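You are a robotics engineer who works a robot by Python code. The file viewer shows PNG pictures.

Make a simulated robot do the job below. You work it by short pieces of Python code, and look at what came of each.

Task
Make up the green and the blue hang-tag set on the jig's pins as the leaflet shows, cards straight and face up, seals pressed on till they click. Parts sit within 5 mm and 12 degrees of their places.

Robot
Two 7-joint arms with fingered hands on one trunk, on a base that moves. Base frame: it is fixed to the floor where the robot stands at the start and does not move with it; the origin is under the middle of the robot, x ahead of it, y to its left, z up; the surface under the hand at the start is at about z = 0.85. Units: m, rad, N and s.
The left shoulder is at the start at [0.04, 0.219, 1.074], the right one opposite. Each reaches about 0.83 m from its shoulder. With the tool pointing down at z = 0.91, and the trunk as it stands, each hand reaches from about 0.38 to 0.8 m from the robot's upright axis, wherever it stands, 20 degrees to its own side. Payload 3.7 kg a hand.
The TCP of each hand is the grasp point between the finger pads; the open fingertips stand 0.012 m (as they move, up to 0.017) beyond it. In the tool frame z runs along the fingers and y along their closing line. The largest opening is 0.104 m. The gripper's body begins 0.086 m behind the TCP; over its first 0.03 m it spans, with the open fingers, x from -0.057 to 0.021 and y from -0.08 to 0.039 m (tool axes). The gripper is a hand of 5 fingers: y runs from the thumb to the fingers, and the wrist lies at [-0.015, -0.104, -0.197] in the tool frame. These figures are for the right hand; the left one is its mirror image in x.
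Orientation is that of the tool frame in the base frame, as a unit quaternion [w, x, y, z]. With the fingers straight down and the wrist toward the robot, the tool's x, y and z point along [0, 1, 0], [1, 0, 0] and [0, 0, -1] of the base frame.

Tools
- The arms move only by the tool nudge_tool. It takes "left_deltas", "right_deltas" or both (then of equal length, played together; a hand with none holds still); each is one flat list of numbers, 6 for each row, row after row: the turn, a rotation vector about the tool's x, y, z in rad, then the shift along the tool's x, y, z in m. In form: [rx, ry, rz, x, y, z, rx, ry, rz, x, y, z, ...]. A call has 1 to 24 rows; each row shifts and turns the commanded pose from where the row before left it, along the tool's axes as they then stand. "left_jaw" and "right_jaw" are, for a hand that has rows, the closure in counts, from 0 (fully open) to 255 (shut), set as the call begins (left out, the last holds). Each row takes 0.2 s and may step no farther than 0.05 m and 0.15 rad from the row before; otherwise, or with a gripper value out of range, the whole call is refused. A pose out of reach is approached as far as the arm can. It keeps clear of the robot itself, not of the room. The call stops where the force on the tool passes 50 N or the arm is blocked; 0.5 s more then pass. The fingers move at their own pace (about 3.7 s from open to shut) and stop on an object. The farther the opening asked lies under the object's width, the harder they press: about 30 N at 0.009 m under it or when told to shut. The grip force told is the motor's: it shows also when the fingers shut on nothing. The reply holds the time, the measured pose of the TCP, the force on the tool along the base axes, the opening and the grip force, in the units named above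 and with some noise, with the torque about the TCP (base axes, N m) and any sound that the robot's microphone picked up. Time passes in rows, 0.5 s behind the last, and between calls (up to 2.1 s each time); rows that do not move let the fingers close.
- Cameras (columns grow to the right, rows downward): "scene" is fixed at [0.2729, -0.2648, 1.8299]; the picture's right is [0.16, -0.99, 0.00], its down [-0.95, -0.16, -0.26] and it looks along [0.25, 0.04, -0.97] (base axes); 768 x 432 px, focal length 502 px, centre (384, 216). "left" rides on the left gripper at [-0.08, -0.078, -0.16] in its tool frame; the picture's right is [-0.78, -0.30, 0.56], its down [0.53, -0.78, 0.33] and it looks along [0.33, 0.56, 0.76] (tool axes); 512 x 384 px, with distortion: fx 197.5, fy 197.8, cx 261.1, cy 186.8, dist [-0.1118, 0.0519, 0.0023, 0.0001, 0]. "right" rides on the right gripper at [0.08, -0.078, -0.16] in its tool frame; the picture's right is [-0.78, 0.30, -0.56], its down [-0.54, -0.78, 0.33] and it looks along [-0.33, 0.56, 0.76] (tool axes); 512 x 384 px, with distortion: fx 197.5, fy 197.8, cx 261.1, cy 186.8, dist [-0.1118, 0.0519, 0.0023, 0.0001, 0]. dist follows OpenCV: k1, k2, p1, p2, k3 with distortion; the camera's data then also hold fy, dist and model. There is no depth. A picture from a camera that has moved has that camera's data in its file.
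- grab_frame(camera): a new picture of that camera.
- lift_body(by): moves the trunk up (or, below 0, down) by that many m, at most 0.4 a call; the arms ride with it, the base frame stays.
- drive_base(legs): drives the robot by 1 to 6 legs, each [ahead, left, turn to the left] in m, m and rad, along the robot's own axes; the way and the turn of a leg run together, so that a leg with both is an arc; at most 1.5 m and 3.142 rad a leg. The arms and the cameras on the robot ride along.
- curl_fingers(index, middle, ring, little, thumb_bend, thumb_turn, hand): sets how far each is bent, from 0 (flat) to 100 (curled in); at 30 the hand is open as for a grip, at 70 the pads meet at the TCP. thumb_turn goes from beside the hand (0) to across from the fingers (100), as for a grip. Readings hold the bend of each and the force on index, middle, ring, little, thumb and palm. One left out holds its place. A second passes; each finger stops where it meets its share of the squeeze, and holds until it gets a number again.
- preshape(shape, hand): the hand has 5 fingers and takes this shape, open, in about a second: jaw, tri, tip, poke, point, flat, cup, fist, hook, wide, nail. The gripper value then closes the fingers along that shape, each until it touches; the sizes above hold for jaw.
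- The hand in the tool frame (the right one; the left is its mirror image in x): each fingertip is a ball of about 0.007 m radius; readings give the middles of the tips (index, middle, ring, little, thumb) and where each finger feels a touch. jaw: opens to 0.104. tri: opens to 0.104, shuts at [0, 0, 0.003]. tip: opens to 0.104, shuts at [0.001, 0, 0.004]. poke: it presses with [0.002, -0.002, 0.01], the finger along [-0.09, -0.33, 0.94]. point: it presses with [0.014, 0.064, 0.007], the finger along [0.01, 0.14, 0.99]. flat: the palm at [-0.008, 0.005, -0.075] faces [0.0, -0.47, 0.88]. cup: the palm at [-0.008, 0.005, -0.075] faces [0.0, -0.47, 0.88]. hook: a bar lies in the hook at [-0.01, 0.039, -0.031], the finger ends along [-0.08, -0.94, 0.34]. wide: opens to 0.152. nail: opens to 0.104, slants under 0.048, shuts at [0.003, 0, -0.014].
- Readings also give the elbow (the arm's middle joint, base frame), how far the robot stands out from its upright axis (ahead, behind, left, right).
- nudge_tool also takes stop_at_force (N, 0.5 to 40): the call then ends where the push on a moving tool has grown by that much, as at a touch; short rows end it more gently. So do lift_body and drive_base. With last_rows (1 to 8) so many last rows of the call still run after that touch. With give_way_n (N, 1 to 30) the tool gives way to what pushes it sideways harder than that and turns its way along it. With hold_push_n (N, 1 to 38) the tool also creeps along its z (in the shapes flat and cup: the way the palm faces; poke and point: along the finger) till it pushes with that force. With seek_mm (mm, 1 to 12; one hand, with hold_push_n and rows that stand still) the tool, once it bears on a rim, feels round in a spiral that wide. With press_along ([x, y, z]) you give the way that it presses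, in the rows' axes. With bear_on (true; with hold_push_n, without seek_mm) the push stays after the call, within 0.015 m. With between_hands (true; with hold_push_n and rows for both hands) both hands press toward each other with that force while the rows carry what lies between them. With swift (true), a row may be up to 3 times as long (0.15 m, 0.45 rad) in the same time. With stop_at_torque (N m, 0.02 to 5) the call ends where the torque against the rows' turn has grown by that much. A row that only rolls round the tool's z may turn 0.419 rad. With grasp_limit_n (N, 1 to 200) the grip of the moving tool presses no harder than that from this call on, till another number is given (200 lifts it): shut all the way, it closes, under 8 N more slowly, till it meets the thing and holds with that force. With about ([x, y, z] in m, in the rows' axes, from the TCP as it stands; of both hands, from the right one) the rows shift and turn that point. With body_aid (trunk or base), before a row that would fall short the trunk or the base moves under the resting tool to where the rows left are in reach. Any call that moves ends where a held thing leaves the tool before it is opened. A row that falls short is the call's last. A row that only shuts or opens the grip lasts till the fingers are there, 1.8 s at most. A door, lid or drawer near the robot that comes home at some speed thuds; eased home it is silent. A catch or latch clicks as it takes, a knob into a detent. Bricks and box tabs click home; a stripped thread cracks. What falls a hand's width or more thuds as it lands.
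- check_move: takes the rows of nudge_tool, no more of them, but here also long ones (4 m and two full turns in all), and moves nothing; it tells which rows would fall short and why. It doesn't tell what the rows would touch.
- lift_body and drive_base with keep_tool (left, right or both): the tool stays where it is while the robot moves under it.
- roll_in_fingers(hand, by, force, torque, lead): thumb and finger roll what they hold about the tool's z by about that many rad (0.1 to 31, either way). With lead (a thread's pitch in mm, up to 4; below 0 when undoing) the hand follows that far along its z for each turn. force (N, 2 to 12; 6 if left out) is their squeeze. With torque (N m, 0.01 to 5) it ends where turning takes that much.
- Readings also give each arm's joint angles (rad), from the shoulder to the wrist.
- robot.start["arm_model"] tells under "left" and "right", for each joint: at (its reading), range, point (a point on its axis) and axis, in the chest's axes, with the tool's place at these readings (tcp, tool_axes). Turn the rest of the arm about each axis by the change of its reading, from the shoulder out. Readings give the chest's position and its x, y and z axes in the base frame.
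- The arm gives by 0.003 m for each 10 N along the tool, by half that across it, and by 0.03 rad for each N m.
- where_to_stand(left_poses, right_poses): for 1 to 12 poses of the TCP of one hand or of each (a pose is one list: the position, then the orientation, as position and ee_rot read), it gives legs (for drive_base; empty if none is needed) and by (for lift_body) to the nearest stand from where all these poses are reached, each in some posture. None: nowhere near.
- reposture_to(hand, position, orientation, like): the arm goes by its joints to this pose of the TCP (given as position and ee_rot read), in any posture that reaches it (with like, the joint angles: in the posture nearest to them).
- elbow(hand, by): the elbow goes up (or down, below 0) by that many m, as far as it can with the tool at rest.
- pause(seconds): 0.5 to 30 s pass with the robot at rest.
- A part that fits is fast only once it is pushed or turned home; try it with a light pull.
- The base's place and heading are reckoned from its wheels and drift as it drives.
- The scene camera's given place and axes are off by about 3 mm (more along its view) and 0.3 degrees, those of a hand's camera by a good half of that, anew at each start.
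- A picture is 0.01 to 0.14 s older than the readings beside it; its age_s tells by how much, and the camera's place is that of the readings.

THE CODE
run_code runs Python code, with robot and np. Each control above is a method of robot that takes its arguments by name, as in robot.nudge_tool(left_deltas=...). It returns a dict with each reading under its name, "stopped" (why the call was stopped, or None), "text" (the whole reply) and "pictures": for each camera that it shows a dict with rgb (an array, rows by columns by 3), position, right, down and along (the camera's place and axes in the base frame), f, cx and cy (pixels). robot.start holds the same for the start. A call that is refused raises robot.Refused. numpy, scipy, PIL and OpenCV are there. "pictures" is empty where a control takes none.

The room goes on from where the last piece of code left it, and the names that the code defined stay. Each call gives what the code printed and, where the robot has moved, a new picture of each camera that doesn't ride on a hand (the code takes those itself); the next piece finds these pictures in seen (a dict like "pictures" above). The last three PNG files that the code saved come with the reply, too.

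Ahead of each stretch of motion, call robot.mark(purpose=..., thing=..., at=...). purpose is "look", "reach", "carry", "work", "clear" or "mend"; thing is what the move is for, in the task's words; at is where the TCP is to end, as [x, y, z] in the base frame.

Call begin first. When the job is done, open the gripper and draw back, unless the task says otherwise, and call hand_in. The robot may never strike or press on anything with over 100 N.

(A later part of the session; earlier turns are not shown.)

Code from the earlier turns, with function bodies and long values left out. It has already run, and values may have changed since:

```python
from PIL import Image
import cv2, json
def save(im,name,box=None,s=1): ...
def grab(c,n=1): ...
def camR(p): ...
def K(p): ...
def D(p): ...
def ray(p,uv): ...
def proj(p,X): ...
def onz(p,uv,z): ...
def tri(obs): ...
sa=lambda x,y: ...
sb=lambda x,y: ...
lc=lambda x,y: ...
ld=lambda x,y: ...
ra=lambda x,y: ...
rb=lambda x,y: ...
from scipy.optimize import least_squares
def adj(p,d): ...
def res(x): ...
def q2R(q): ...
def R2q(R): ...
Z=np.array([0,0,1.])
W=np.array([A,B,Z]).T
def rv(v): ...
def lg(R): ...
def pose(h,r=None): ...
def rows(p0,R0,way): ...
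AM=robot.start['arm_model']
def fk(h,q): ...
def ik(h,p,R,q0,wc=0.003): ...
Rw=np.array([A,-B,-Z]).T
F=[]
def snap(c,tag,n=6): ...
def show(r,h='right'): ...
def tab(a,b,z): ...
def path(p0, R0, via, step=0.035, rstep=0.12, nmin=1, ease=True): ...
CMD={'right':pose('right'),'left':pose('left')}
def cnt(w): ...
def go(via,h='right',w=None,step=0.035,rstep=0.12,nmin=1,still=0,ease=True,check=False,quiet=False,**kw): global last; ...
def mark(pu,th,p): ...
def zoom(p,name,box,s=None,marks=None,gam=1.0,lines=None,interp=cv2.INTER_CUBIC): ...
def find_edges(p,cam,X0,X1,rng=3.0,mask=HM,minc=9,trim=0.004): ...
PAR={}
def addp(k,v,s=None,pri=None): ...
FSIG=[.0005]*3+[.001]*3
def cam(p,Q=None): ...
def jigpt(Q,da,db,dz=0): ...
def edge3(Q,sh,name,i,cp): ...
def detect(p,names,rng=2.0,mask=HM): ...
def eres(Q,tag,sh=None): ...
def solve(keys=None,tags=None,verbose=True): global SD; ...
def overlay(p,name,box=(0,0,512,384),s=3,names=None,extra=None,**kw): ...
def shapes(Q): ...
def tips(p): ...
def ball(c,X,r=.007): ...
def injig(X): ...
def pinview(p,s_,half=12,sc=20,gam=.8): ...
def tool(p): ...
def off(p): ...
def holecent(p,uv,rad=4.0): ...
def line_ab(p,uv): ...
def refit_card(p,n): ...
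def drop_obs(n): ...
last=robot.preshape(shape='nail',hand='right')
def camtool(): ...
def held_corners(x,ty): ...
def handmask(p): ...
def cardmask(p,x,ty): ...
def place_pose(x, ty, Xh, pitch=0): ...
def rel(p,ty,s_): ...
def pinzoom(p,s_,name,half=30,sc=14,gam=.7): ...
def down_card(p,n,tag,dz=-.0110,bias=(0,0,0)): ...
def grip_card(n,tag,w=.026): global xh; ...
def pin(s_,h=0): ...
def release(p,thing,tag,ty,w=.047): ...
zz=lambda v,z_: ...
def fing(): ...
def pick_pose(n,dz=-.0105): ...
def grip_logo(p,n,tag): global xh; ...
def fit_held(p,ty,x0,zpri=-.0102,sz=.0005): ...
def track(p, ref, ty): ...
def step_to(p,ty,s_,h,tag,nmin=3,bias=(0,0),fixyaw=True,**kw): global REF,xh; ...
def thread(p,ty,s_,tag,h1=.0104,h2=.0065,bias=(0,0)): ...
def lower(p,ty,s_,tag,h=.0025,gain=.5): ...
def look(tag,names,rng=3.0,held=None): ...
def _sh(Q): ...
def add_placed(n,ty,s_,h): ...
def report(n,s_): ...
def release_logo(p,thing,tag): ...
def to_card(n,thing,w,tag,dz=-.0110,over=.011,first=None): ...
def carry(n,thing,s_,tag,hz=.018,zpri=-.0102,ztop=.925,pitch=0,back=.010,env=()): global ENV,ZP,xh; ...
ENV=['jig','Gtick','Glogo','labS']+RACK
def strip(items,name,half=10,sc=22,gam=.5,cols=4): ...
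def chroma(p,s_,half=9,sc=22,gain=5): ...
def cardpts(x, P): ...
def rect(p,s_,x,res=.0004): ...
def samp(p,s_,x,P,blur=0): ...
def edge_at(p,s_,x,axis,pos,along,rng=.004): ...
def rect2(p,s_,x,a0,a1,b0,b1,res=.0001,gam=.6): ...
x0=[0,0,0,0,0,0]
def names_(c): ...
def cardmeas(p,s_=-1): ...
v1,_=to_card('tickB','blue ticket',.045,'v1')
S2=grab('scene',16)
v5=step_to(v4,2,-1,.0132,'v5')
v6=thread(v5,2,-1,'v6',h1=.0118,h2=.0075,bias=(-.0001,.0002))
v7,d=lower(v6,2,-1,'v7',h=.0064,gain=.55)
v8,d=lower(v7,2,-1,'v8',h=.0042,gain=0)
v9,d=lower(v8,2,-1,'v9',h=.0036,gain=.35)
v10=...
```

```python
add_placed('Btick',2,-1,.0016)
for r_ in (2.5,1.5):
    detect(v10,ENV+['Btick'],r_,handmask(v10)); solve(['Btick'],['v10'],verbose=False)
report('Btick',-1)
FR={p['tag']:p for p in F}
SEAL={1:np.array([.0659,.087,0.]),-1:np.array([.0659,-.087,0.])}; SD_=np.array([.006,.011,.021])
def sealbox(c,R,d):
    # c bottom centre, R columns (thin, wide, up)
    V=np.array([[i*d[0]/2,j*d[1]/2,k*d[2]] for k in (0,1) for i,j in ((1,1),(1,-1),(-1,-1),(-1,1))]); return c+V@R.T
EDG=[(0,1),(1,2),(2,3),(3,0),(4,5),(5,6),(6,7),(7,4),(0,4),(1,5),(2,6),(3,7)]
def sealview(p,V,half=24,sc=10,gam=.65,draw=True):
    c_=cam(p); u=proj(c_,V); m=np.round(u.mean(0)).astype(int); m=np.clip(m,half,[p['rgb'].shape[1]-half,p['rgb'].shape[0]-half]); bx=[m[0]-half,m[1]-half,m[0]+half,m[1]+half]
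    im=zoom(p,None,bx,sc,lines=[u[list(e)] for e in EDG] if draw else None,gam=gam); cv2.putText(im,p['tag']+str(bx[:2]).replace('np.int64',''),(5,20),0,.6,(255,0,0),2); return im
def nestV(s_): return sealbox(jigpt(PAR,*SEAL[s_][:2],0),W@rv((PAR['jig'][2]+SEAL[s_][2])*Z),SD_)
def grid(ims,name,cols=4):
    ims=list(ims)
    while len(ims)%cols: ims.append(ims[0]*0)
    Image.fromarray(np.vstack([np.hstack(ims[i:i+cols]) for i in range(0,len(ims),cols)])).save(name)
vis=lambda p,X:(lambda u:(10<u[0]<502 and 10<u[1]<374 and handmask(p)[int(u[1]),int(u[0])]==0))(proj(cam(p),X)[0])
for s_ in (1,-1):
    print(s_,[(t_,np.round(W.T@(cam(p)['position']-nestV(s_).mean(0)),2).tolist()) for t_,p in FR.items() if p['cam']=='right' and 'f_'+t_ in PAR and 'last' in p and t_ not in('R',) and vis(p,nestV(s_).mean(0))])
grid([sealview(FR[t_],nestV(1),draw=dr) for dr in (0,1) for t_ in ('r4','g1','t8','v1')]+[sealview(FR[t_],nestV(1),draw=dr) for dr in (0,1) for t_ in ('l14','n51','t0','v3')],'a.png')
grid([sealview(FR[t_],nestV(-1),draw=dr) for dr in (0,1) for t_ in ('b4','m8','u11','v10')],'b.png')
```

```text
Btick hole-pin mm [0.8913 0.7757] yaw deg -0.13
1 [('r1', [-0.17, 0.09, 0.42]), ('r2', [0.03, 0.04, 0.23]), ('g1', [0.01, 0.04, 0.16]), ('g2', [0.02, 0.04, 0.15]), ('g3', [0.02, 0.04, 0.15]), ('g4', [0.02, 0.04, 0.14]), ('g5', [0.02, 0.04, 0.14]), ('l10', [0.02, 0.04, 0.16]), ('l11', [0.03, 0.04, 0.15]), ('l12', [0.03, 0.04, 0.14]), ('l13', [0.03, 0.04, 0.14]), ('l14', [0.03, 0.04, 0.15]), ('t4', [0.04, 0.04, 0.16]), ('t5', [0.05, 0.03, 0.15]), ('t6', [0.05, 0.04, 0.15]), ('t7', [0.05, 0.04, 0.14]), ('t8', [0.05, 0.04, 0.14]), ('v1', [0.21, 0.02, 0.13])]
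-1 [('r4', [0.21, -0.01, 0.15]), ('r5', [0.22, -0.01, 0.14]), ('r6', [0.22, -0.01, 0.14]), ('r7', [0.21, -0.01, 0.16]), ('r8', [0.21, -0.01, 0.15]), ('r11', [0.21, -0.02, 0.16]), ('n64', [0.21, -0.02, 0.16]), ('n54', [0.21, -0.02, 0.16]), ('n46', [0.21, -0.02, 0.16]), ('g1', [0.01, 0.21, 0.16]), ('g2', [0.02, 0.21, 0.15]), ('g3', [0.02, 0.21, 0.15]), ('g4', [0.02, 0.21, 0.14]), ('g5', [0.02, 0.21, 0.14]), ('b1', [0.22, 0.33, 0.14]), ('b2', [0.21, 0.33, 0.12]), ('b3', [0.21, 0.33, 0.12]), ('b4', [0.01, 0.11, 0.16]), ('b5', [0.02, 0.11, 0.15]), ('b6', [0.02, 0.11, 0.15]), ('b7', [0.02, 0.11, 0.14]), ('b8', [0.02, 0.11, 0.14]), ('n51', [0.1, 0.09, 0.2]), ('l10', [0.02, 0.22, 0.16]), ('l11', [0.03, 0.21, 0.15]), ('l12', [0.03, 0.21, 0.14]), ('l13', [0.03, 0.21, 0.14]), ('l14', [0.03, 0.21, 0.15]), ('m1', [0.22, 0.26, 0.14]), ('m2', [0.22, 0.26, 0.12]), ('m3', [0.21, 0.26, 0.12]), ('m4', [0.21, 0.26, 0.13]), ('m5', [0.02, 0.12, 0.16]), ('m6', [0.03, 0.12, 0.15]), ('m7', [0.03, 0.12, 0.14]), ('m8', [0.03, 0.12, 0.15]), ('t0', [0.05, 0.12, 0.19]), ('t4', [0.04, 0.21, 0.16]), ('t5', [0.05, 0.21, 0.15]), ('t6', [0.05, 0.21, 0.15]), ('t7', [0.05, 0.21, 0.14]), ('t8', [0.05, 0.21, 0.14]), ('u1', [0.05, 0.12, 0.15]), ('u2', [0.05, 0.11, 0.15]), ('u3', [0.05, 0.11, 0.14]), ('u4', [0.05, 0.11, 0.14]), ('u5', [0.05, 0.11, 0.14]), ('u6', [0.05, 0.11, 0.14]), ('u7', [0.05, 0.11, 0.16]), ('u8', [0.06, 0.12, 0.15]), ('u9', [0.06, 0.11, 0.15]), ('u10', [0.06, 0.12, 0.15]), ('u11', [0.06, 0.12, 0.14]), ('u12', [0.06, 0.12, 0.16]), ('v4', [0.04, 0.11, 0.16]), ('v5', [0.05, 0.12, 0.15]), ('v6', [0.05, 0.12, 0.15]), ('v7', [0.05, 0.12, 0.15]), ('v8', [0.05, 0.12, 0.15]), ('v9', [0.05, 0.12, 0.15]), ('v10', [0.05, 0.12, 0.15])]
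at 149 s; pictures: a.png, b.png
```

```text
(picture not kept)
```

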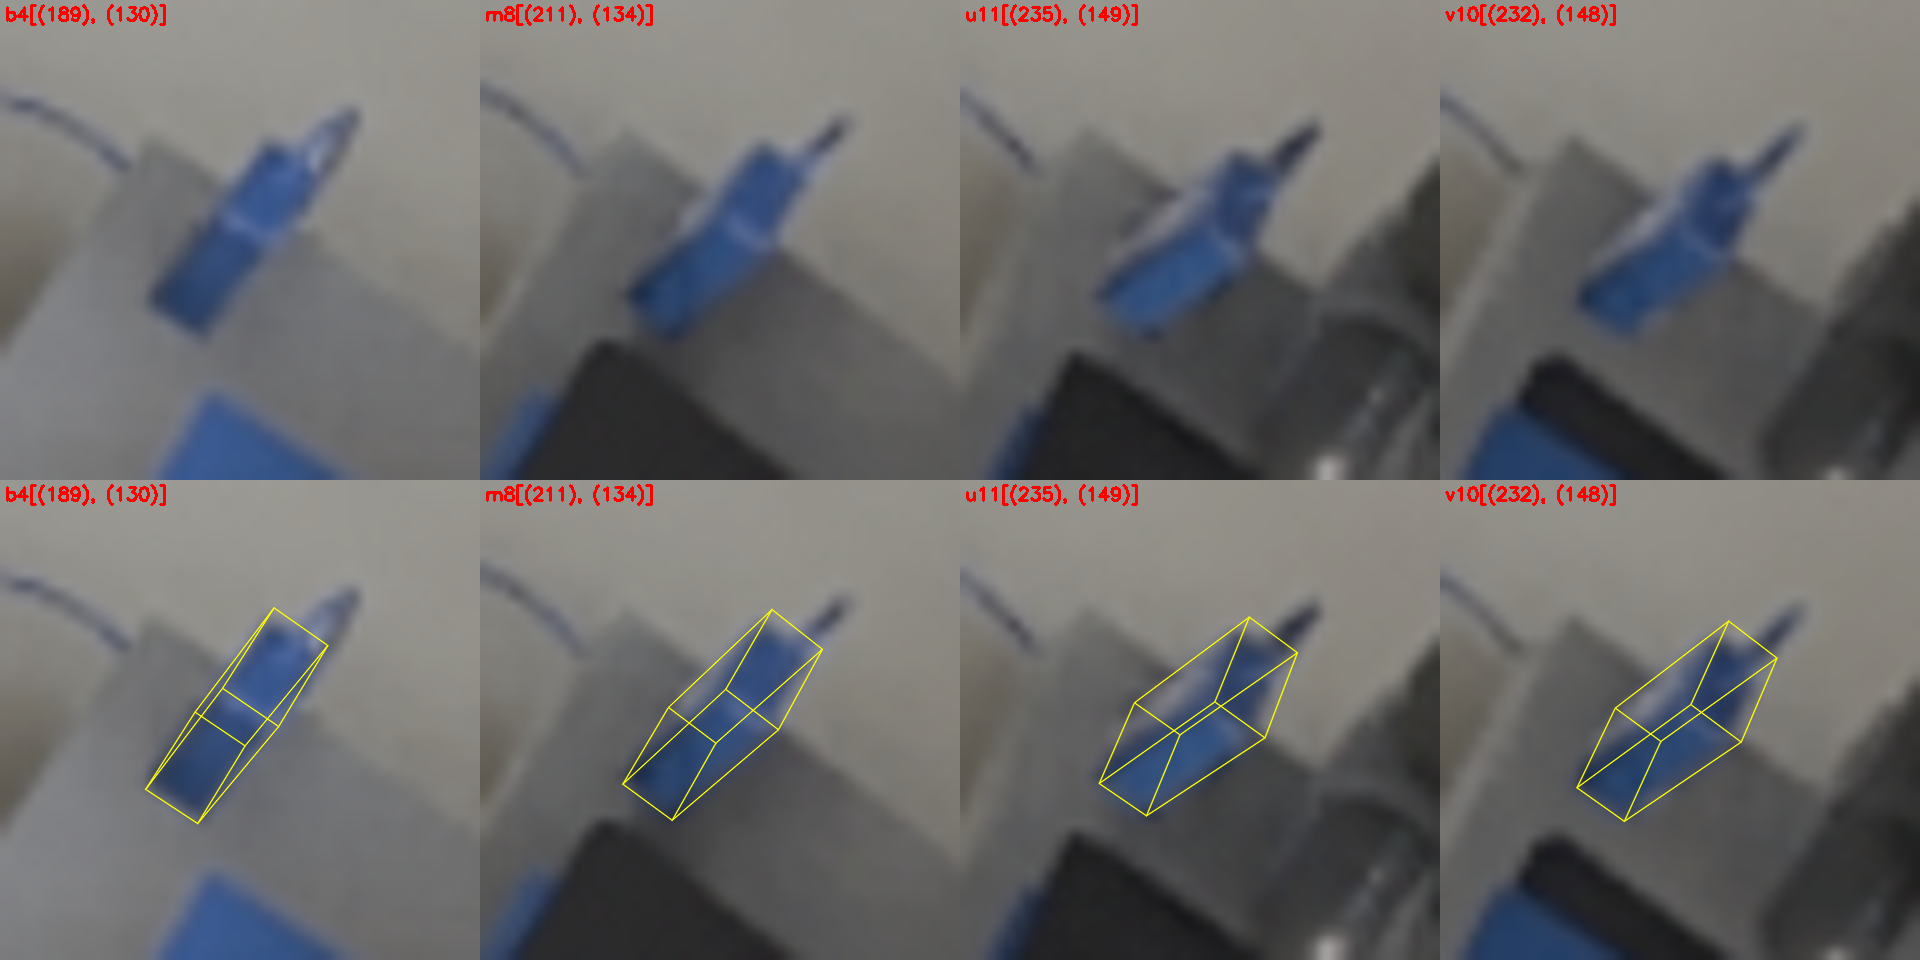

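```python
SO={(1,'g1'):{5:(171.8,217.8),6:(178.3,221.0),4:(164.2,230.2),7:(171.0,233.8),0:(159.7,234.8),3:(166.0,238.2)},
(1,'t8'):{5:(223.5,240.5),6:(230.4,243.5),4:(219.0,253.5),7:(225.8,256.8),0:(208.6,255.8),3:(215.0,259.0)},
(1,'l14'):{5:(197.2,223.2),6:(203.8,226.7),4:(191.0,235.8),7:(197.6,239.6),0:(182.3,239.0)},
(1,'v1'):{1:(347.2,320.7),0:(346.6,333.7),5:(364.5,325.5),4:(364.5,338.2)},
(-1,'b4'):{0:(204,160.3),3:(209,164),4:(211.2,151.5),7:(216.2,154.8),5:(216.2,144)},
(-1,'m8'):{0:(225.8,163.7),3:(230.5,168),4:(235.2,156),7:(240,159.2),5:(239.2,148)},
(-1,'v10'):{0:(245.7,178.2),3:(250.7,181.8),4:(255.8,171.2),7:(260.8,174.6),5:(259.7,163.4)}}
def fs(z):
    out=[]
    for (s_,t_),o_ in SO.items():
        k=0 if s_>0 else 3
        V=sealbox(jigpt(PAR,z[k],z[k+1],0),W@rv((PAR['jig'][2]+z[k+2])*Z),z[6:9]); r=proj(cam(FR[t_]),V[list(o_)])-np.array(list(o_.values()))
        if t_=='v1': r=r-.7*r.mean(0)
        out.append(r.ravel())
    return np.concatenate(out)
ss=least_squares(fs,[.066,.087,0,.066,-.087,0,.006,.011,.018],x_scale=[.001,.001,.1]*2+[.001]*3); print(ss.x,np.std(ss.fun))
SEAL={1:ss.x[:3],-1:ss.x[3:6]}; SD_=ss.x[6:9]
grid([sealview(FR[t_],nestV(s_),half=20,sc=12,draw=dr) for dr in (0,1) for t_,s_ in (('t8',1),('v1',1),('r4',-1),('n51',-1))],'a.png')
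# leaflet pictures
zoom(v1,'b.png',(40,0,270,220),6)
print([ (t_,np.round(W.T@p['tp'],3).tolist()) for t_,p in FR.items() if p['cam']=='right' and 'tp' in p and (W.T@p['tp'])[0]>.6])
```

```text
[ 0.0662  0.0879  0.0164  0.0658 -0.0872 -0.0057  0.0056  0.0103  0.0191] 0.32878050197498637
b.png [40, 0, 270, 220] 6
[('l1', [0.671, -0.144, 0.87]), ('r3', [0.608, -0.124, 0.925]), ('r4', [0.672, -0.223, 0.886]), ('r5', [0.673, -0.22, 0.87]), ('r6', [0.673, -0.221, 0.87]), ('r7', [0.669, -0.219, 0.897]), ('r8', [0.673, -0.222, 0.885]), ('r9', [0.673, -0.224, 0.866]), ('r10', [0.673, -0.223, 0.867]), ('r11', [0.672, -0.225, 0.89]), ('n64', [0.672, -0.225, 0.89]), ('n54', [0.672, -0.225, 0.89]), ('n46', [0.672, -0.225, 0.89]), ('r12', [0.672, -0.225, 0.858]), ('r13', [0.672, -0.225, 0.858]), ('r14', [0.673, -0.219, 0.862]), ('r15', [0.673, -0.22, 0.856]), ('r16', [0.673, -0.219, 0.856]), ('r17', [0.672, -0.22, 0.862]), ('b1', [0.674, 0.125, 0.868]), ('b2', [0.673, 0.124, 0.854]), ('b3', [0.673, 0.124, 0.855]), ('n57', [0.634, -0.134, 0.924]), ('n61', [0.671, -0.144, 0.887]), ('l2', [0.673, -0.146, 0.858]), ('l3', [0.673, -0.146, 0.859]), ('l4', [0.672, -0.147, 0.865]), ('l5', [0.673, -0.146, 0.867]), ('l6', [0.671, -0.144, 0.855]), ('l7', [0.672, -0.144, 0.855]), ('l8', [0.673, -0.145, 0.866]), ('l9', [0.673, -0.145, 0.869]), ('m1', [0.674, 0.054, 0.87]), ('m2', [0.673, 0.054, 0.855]), ('m3', [0.673, 0.054, 0.855]), ('m4', [0.673, 0.053, 0.865]), ('t1', [0.673, -0.074, 0.866]), ('t2', [0.672, -0.077, 0.856]), ('t3', [0.673, -0.076, 0.856]), ('v1', [0.672, -0.014, 0.866]), ('v2', [0.673, -0.014, 0.856]), ('v3', [0.673, -0.013, 0.857]), ('v3b', [0.673, -0.014, 0.856])]
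at 149 s; pictures: a.png, b.png
```

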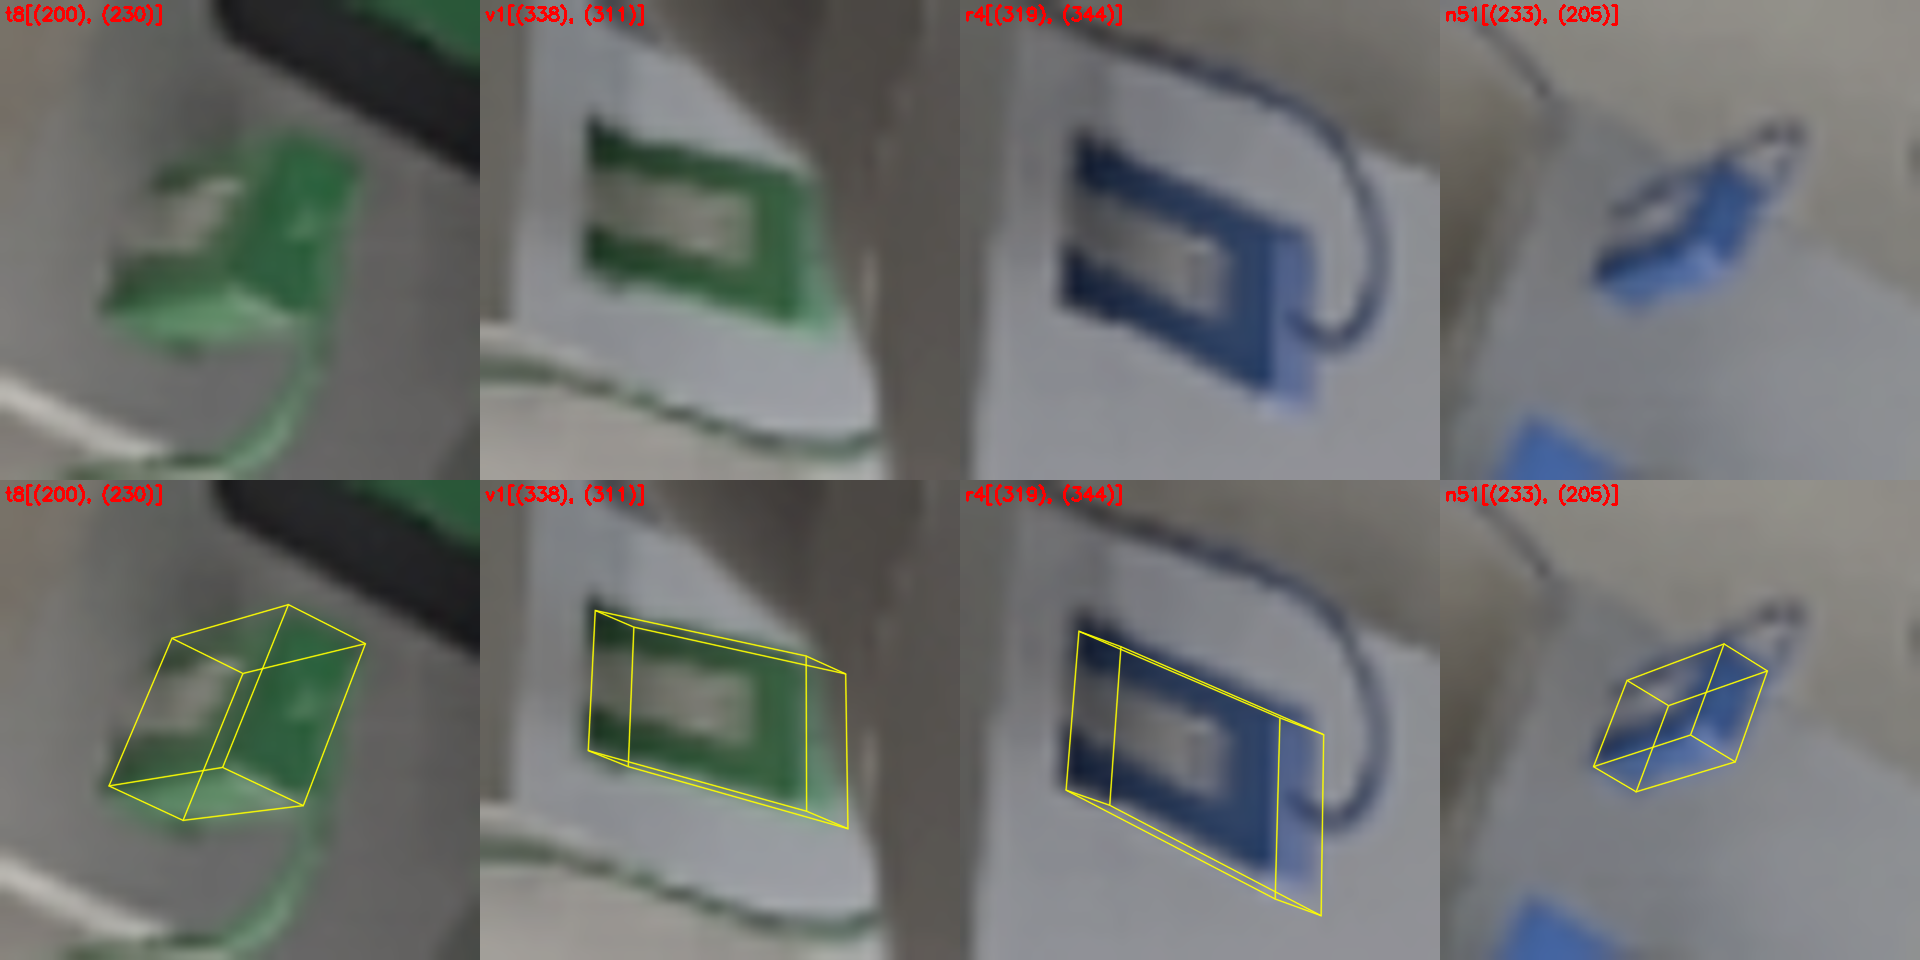

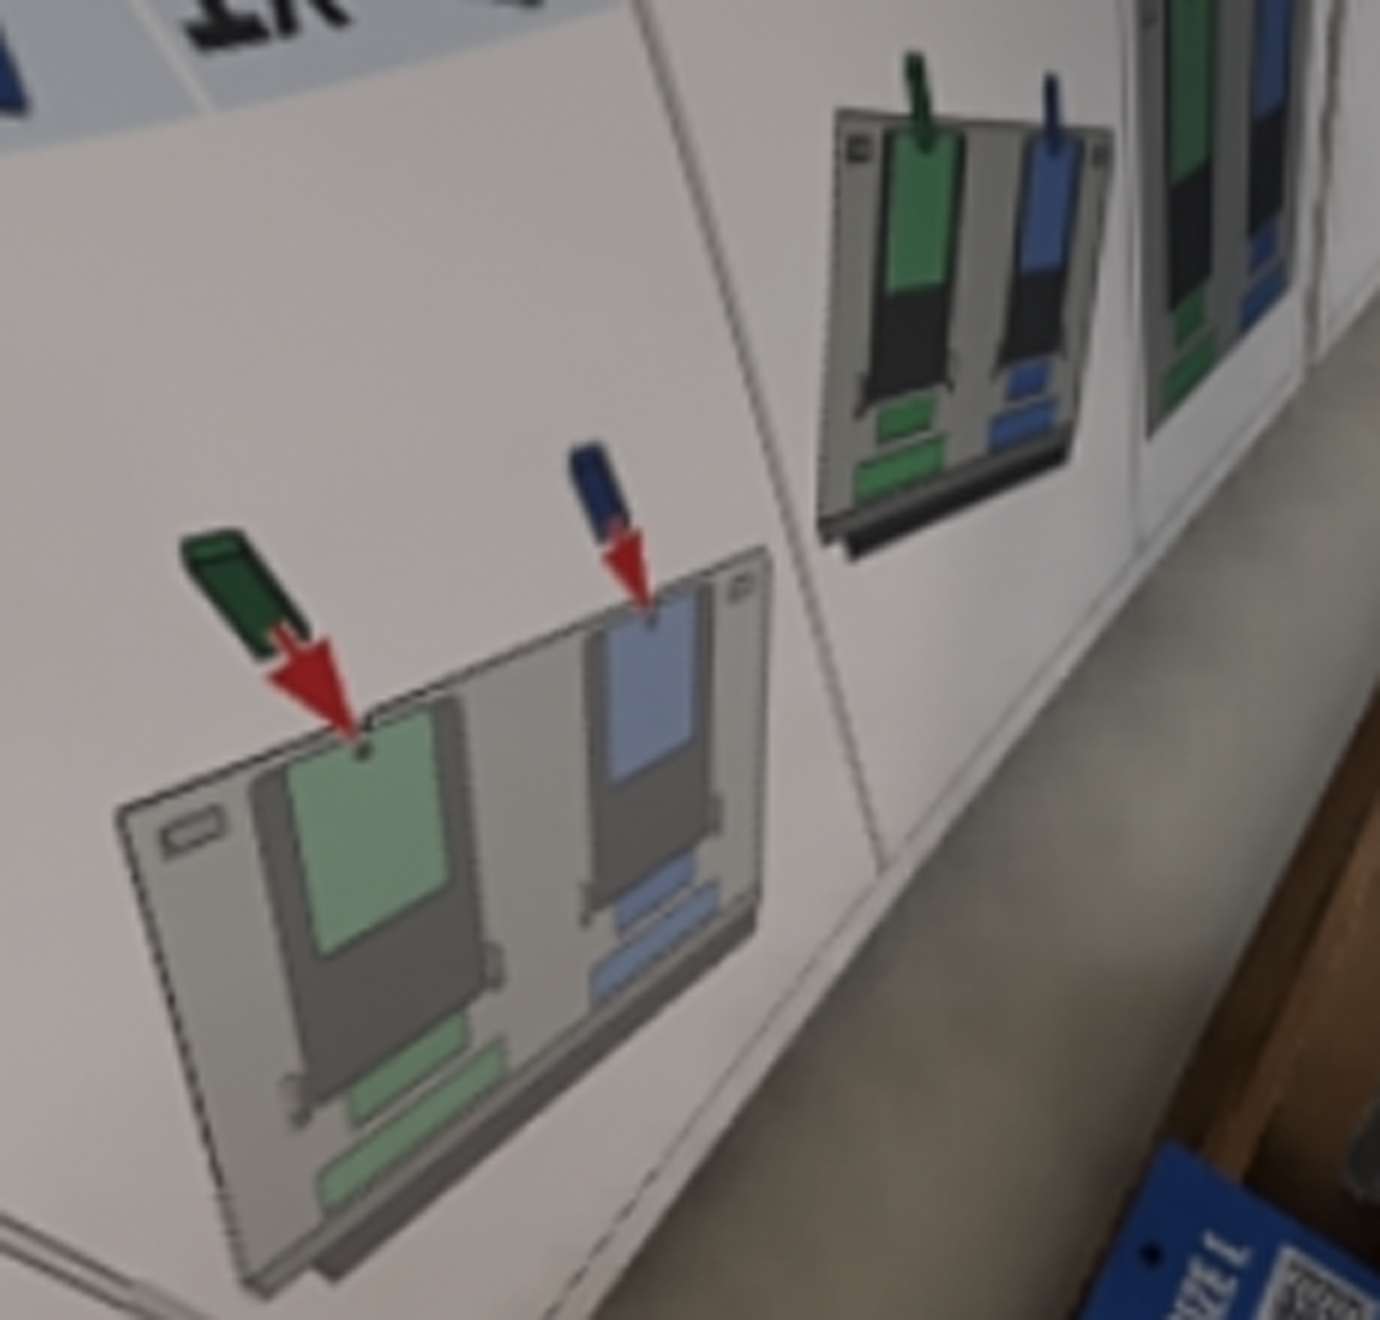

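```python
grid([cv2.putText(cv2.resize(FR[t_]['rgb'],None,fx=1.25,fy=1.25).copy(),t_,(5,20),0,.7,(255,0,0),2) for t_ in ('r1','r2','r3','n57','t0','n51','b1','m1','t1')],'a.png',3)
zoom(S2,'b.png',(325,0,590,180),7,gam=.8);
```

```text
b.png [325, 0, 590, 180] 7
at 149 s; pictures: a.png, b.png
```

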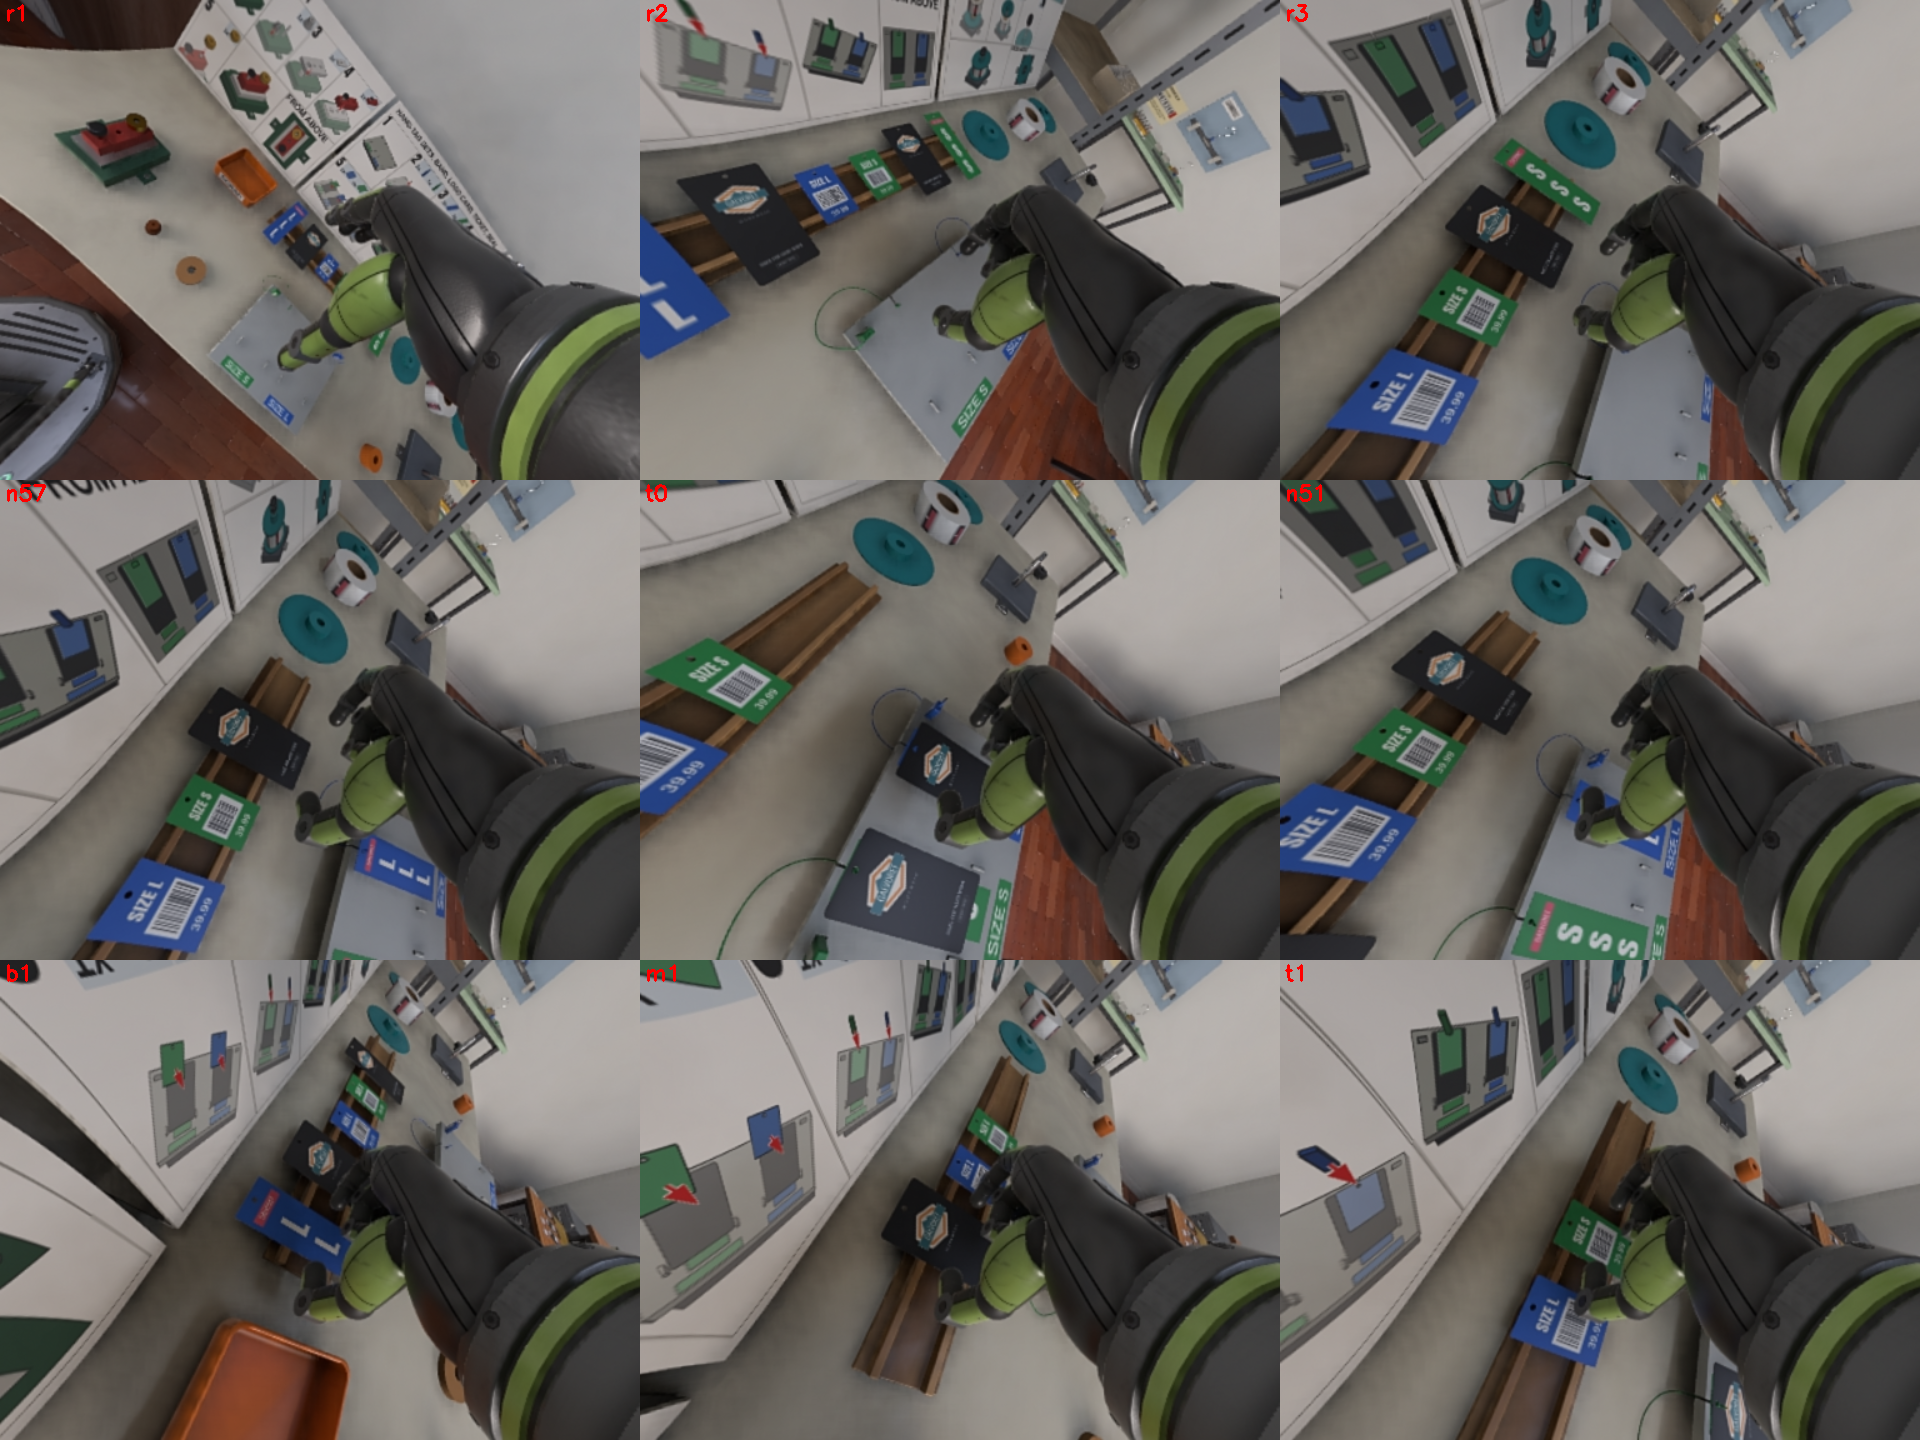

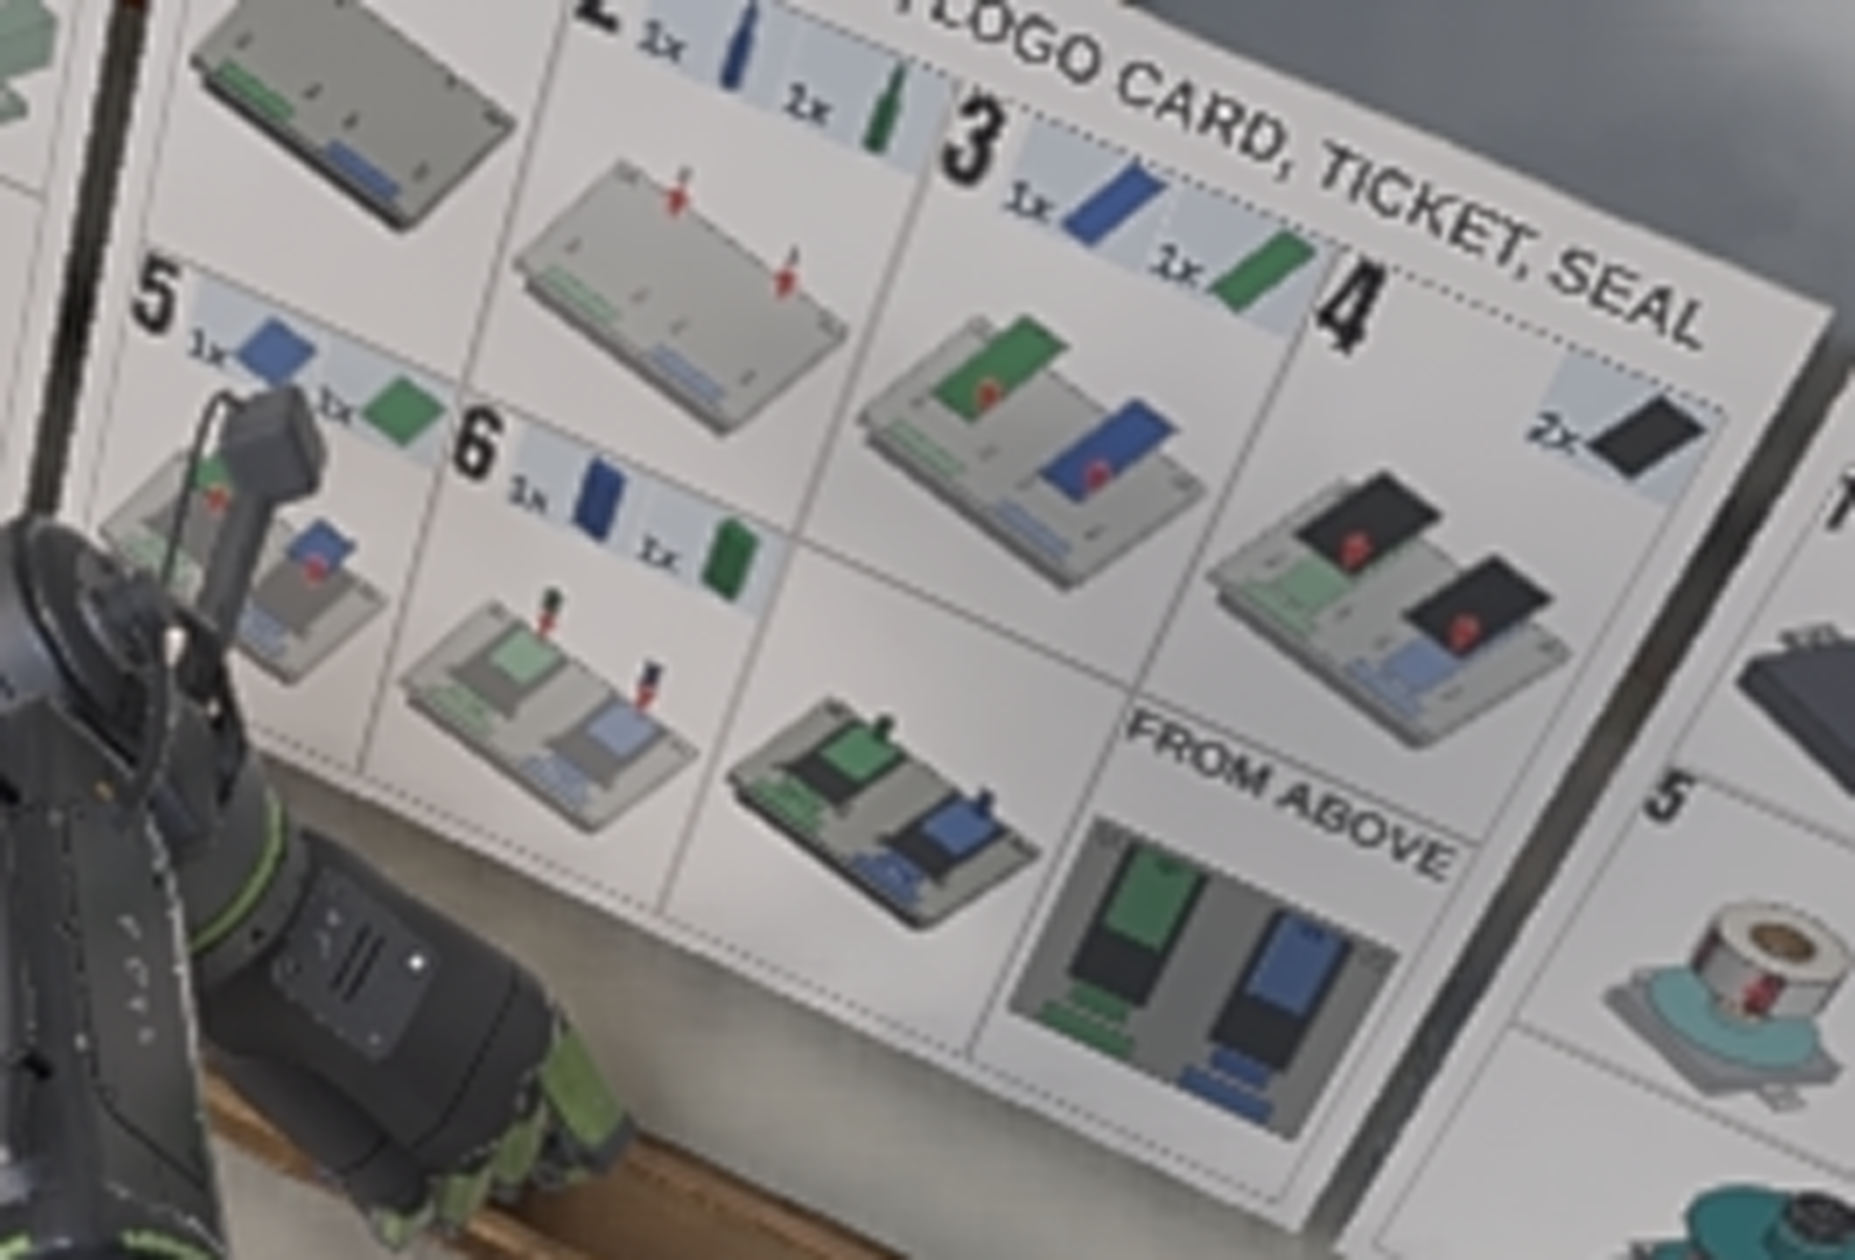

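```python
R9=rv((np.pi/2+PAR['jig'][2])*Z)@Rw
def nest(s_,h=0): return jigpt(PAR,SEAL[s_][0],SEAL[s_][1],h)
c0=CMD['right'][0]
via=[(c0+.02*Z,CMD['right'][1]),(nest(-1,.035),R9),(nest(-1,-.002),R9),(nest(-1,.025),R9),(pin(-1,.025),R9),(pin(-1,.005),R9),(pin(-1,.04),R9),(nest(1,.04),R9),(nest(1,-.002),R9),(nest(1,.025),R9),(pin(1,.025),R9),(pin(1,.005),R9)]
print(robot.check_move(right_deltas=rows(*CMD['right'],via))['text'])
print([j['range'] for j in AM['right']['joints']] if 'joints' in AM['right'] else AM['right'].keys()); print(FSIG)
```

```text
every row is in reach
right fingertips at the last pose, as now bent (base frame): [[0.541, -0.166, 0.901], [0.506, -0.165, 0.934], [0.499, -0.18, 0.945], [0.494, -0.191, 0.951], [0.484, -0.148, 0.902]]
dict_keys(['at', 'range', 'point', 'axis', 'slides', 'tcp', 'tool_axes'])
[0.0005, 0.0005, 0.0005, 0.001, 0.001, 0.001]
at 149 s; pictures: scene
```

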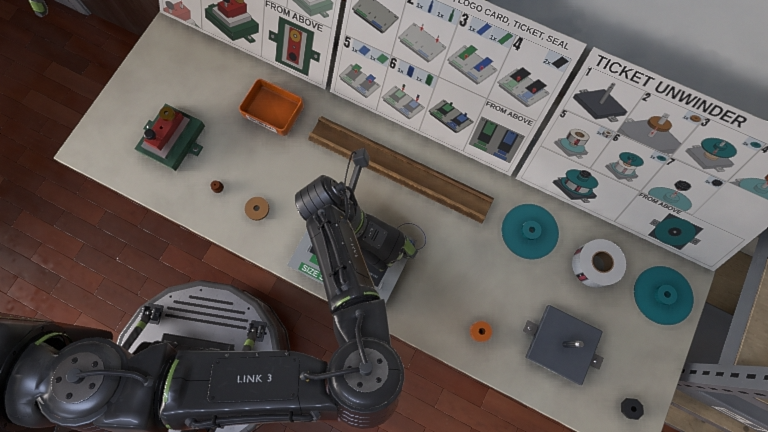

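```python
ENV=['jig','Gtick','Glogo','labS','Btick','Blogo']
PC=np.array([.0028,-.0015,-.0161])   # pinch middle in the tool (picture frame)
def grip_pose(s_,h=.0128): return nest(s_,h)-R9@PC
gp=grip_pose(-1); mark('reach','blue seal',gp)
c0,R0_=CMD['right']; dr=lg(R0_.T@R9); zz_=lambda v,h:np.array([v[0],v[1],PAR['zj'][0]+h]); e_=gp-tab(.0005,.001,.0006)+.016*Z
via=[(c0+.014*Z,R0_@rv(.02*dr)),(zz_(c0+.15*(e_-c0),.028),R0_@rv(.25*dr)),(zz_(c0+.65*(e_-c0),.032),R0_@rv(.68*dr)),(zz_(c0+.97*(e_-c0),.024),R0_@rv(.95*dr)),(e_,R9)]
way=path(c0,R0_,via,.014,.14); d_=np.array(rows(c0,R0_,way)).reshape(-1,6); print(len(way),np.linalg.norm(d_[:,:3],axis=1).max())
go(via,w=.022,step=.014,rstep=.14,grasp_limit_n=200); fing(); print(last['right_joint angles'])
FSIG=[.001]*3+[.002]*3
s1=look('s1',ENV,rng=4.0); overlay(s1,'a.png',names=ENV,extra=[ball(cam(s1),x) for x in tips(s1)])
grid([sealview(s1,nestV(-1),half=36,sc=12,draw=dr_) for dr_ in (0,1)],'b.png',2); print(W.T@(tool(s1)[0]-gp),lg(R9.T@tool(s1)[1]))
```

```text
16 0.1419996621933288
t 153.4 stop None | tab [ 0.5365 -0.1331  0.8937] rot [-0.0029 -0.004  -1.567 ] F [0.4, 0.2, -0.1] M [0.03, -0.02, 0.02] w 0.022 g 0.1 [0.0, 0.0, 0.1, 0.0, 0.1, 0.0]
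   > right joints allow a turn about the tool's z of: [2.618, 0.0]
   err(meas-cmd) [-0.0012  0.0023 -0.0002] [ 0.0007 -0.0044  0.0011]
   w 0.022 [ 0.0028  0.0188 -0.0141] [ 0.0024 -0.0188 -0.0154] dist 0.0376 [72.0, 93.0, 95.0, 96.0, 50.0, 100.0]
[1.321, 1.864, -1.737, 1.859, 1.162, -0.571, 0.559]
s1 n 780 med 0.2 f [ 0.0009 -0.0012  0.0017 -0.0029 -0.0006  0.0012] 
  tool [ 0.539  -0.1328  0.8944] rot [ 0.0015 -0.003  -1.5631] tool-cmd [0.0014 0.0026 0.0005] tool-read [0.0026 0.0003 0.0007] 
  tips [array([ 0.5579, -0.1302,  0.9084]), array([ 0.5203, -0.1303,  0.9099])]
a.png [0, 0, 512, 384] 3
[0.0009 0.0016 0.0159] [ 0.0029 -0.001   0.0049]
at 153 s; pictures: scene, a.png, b.png
```

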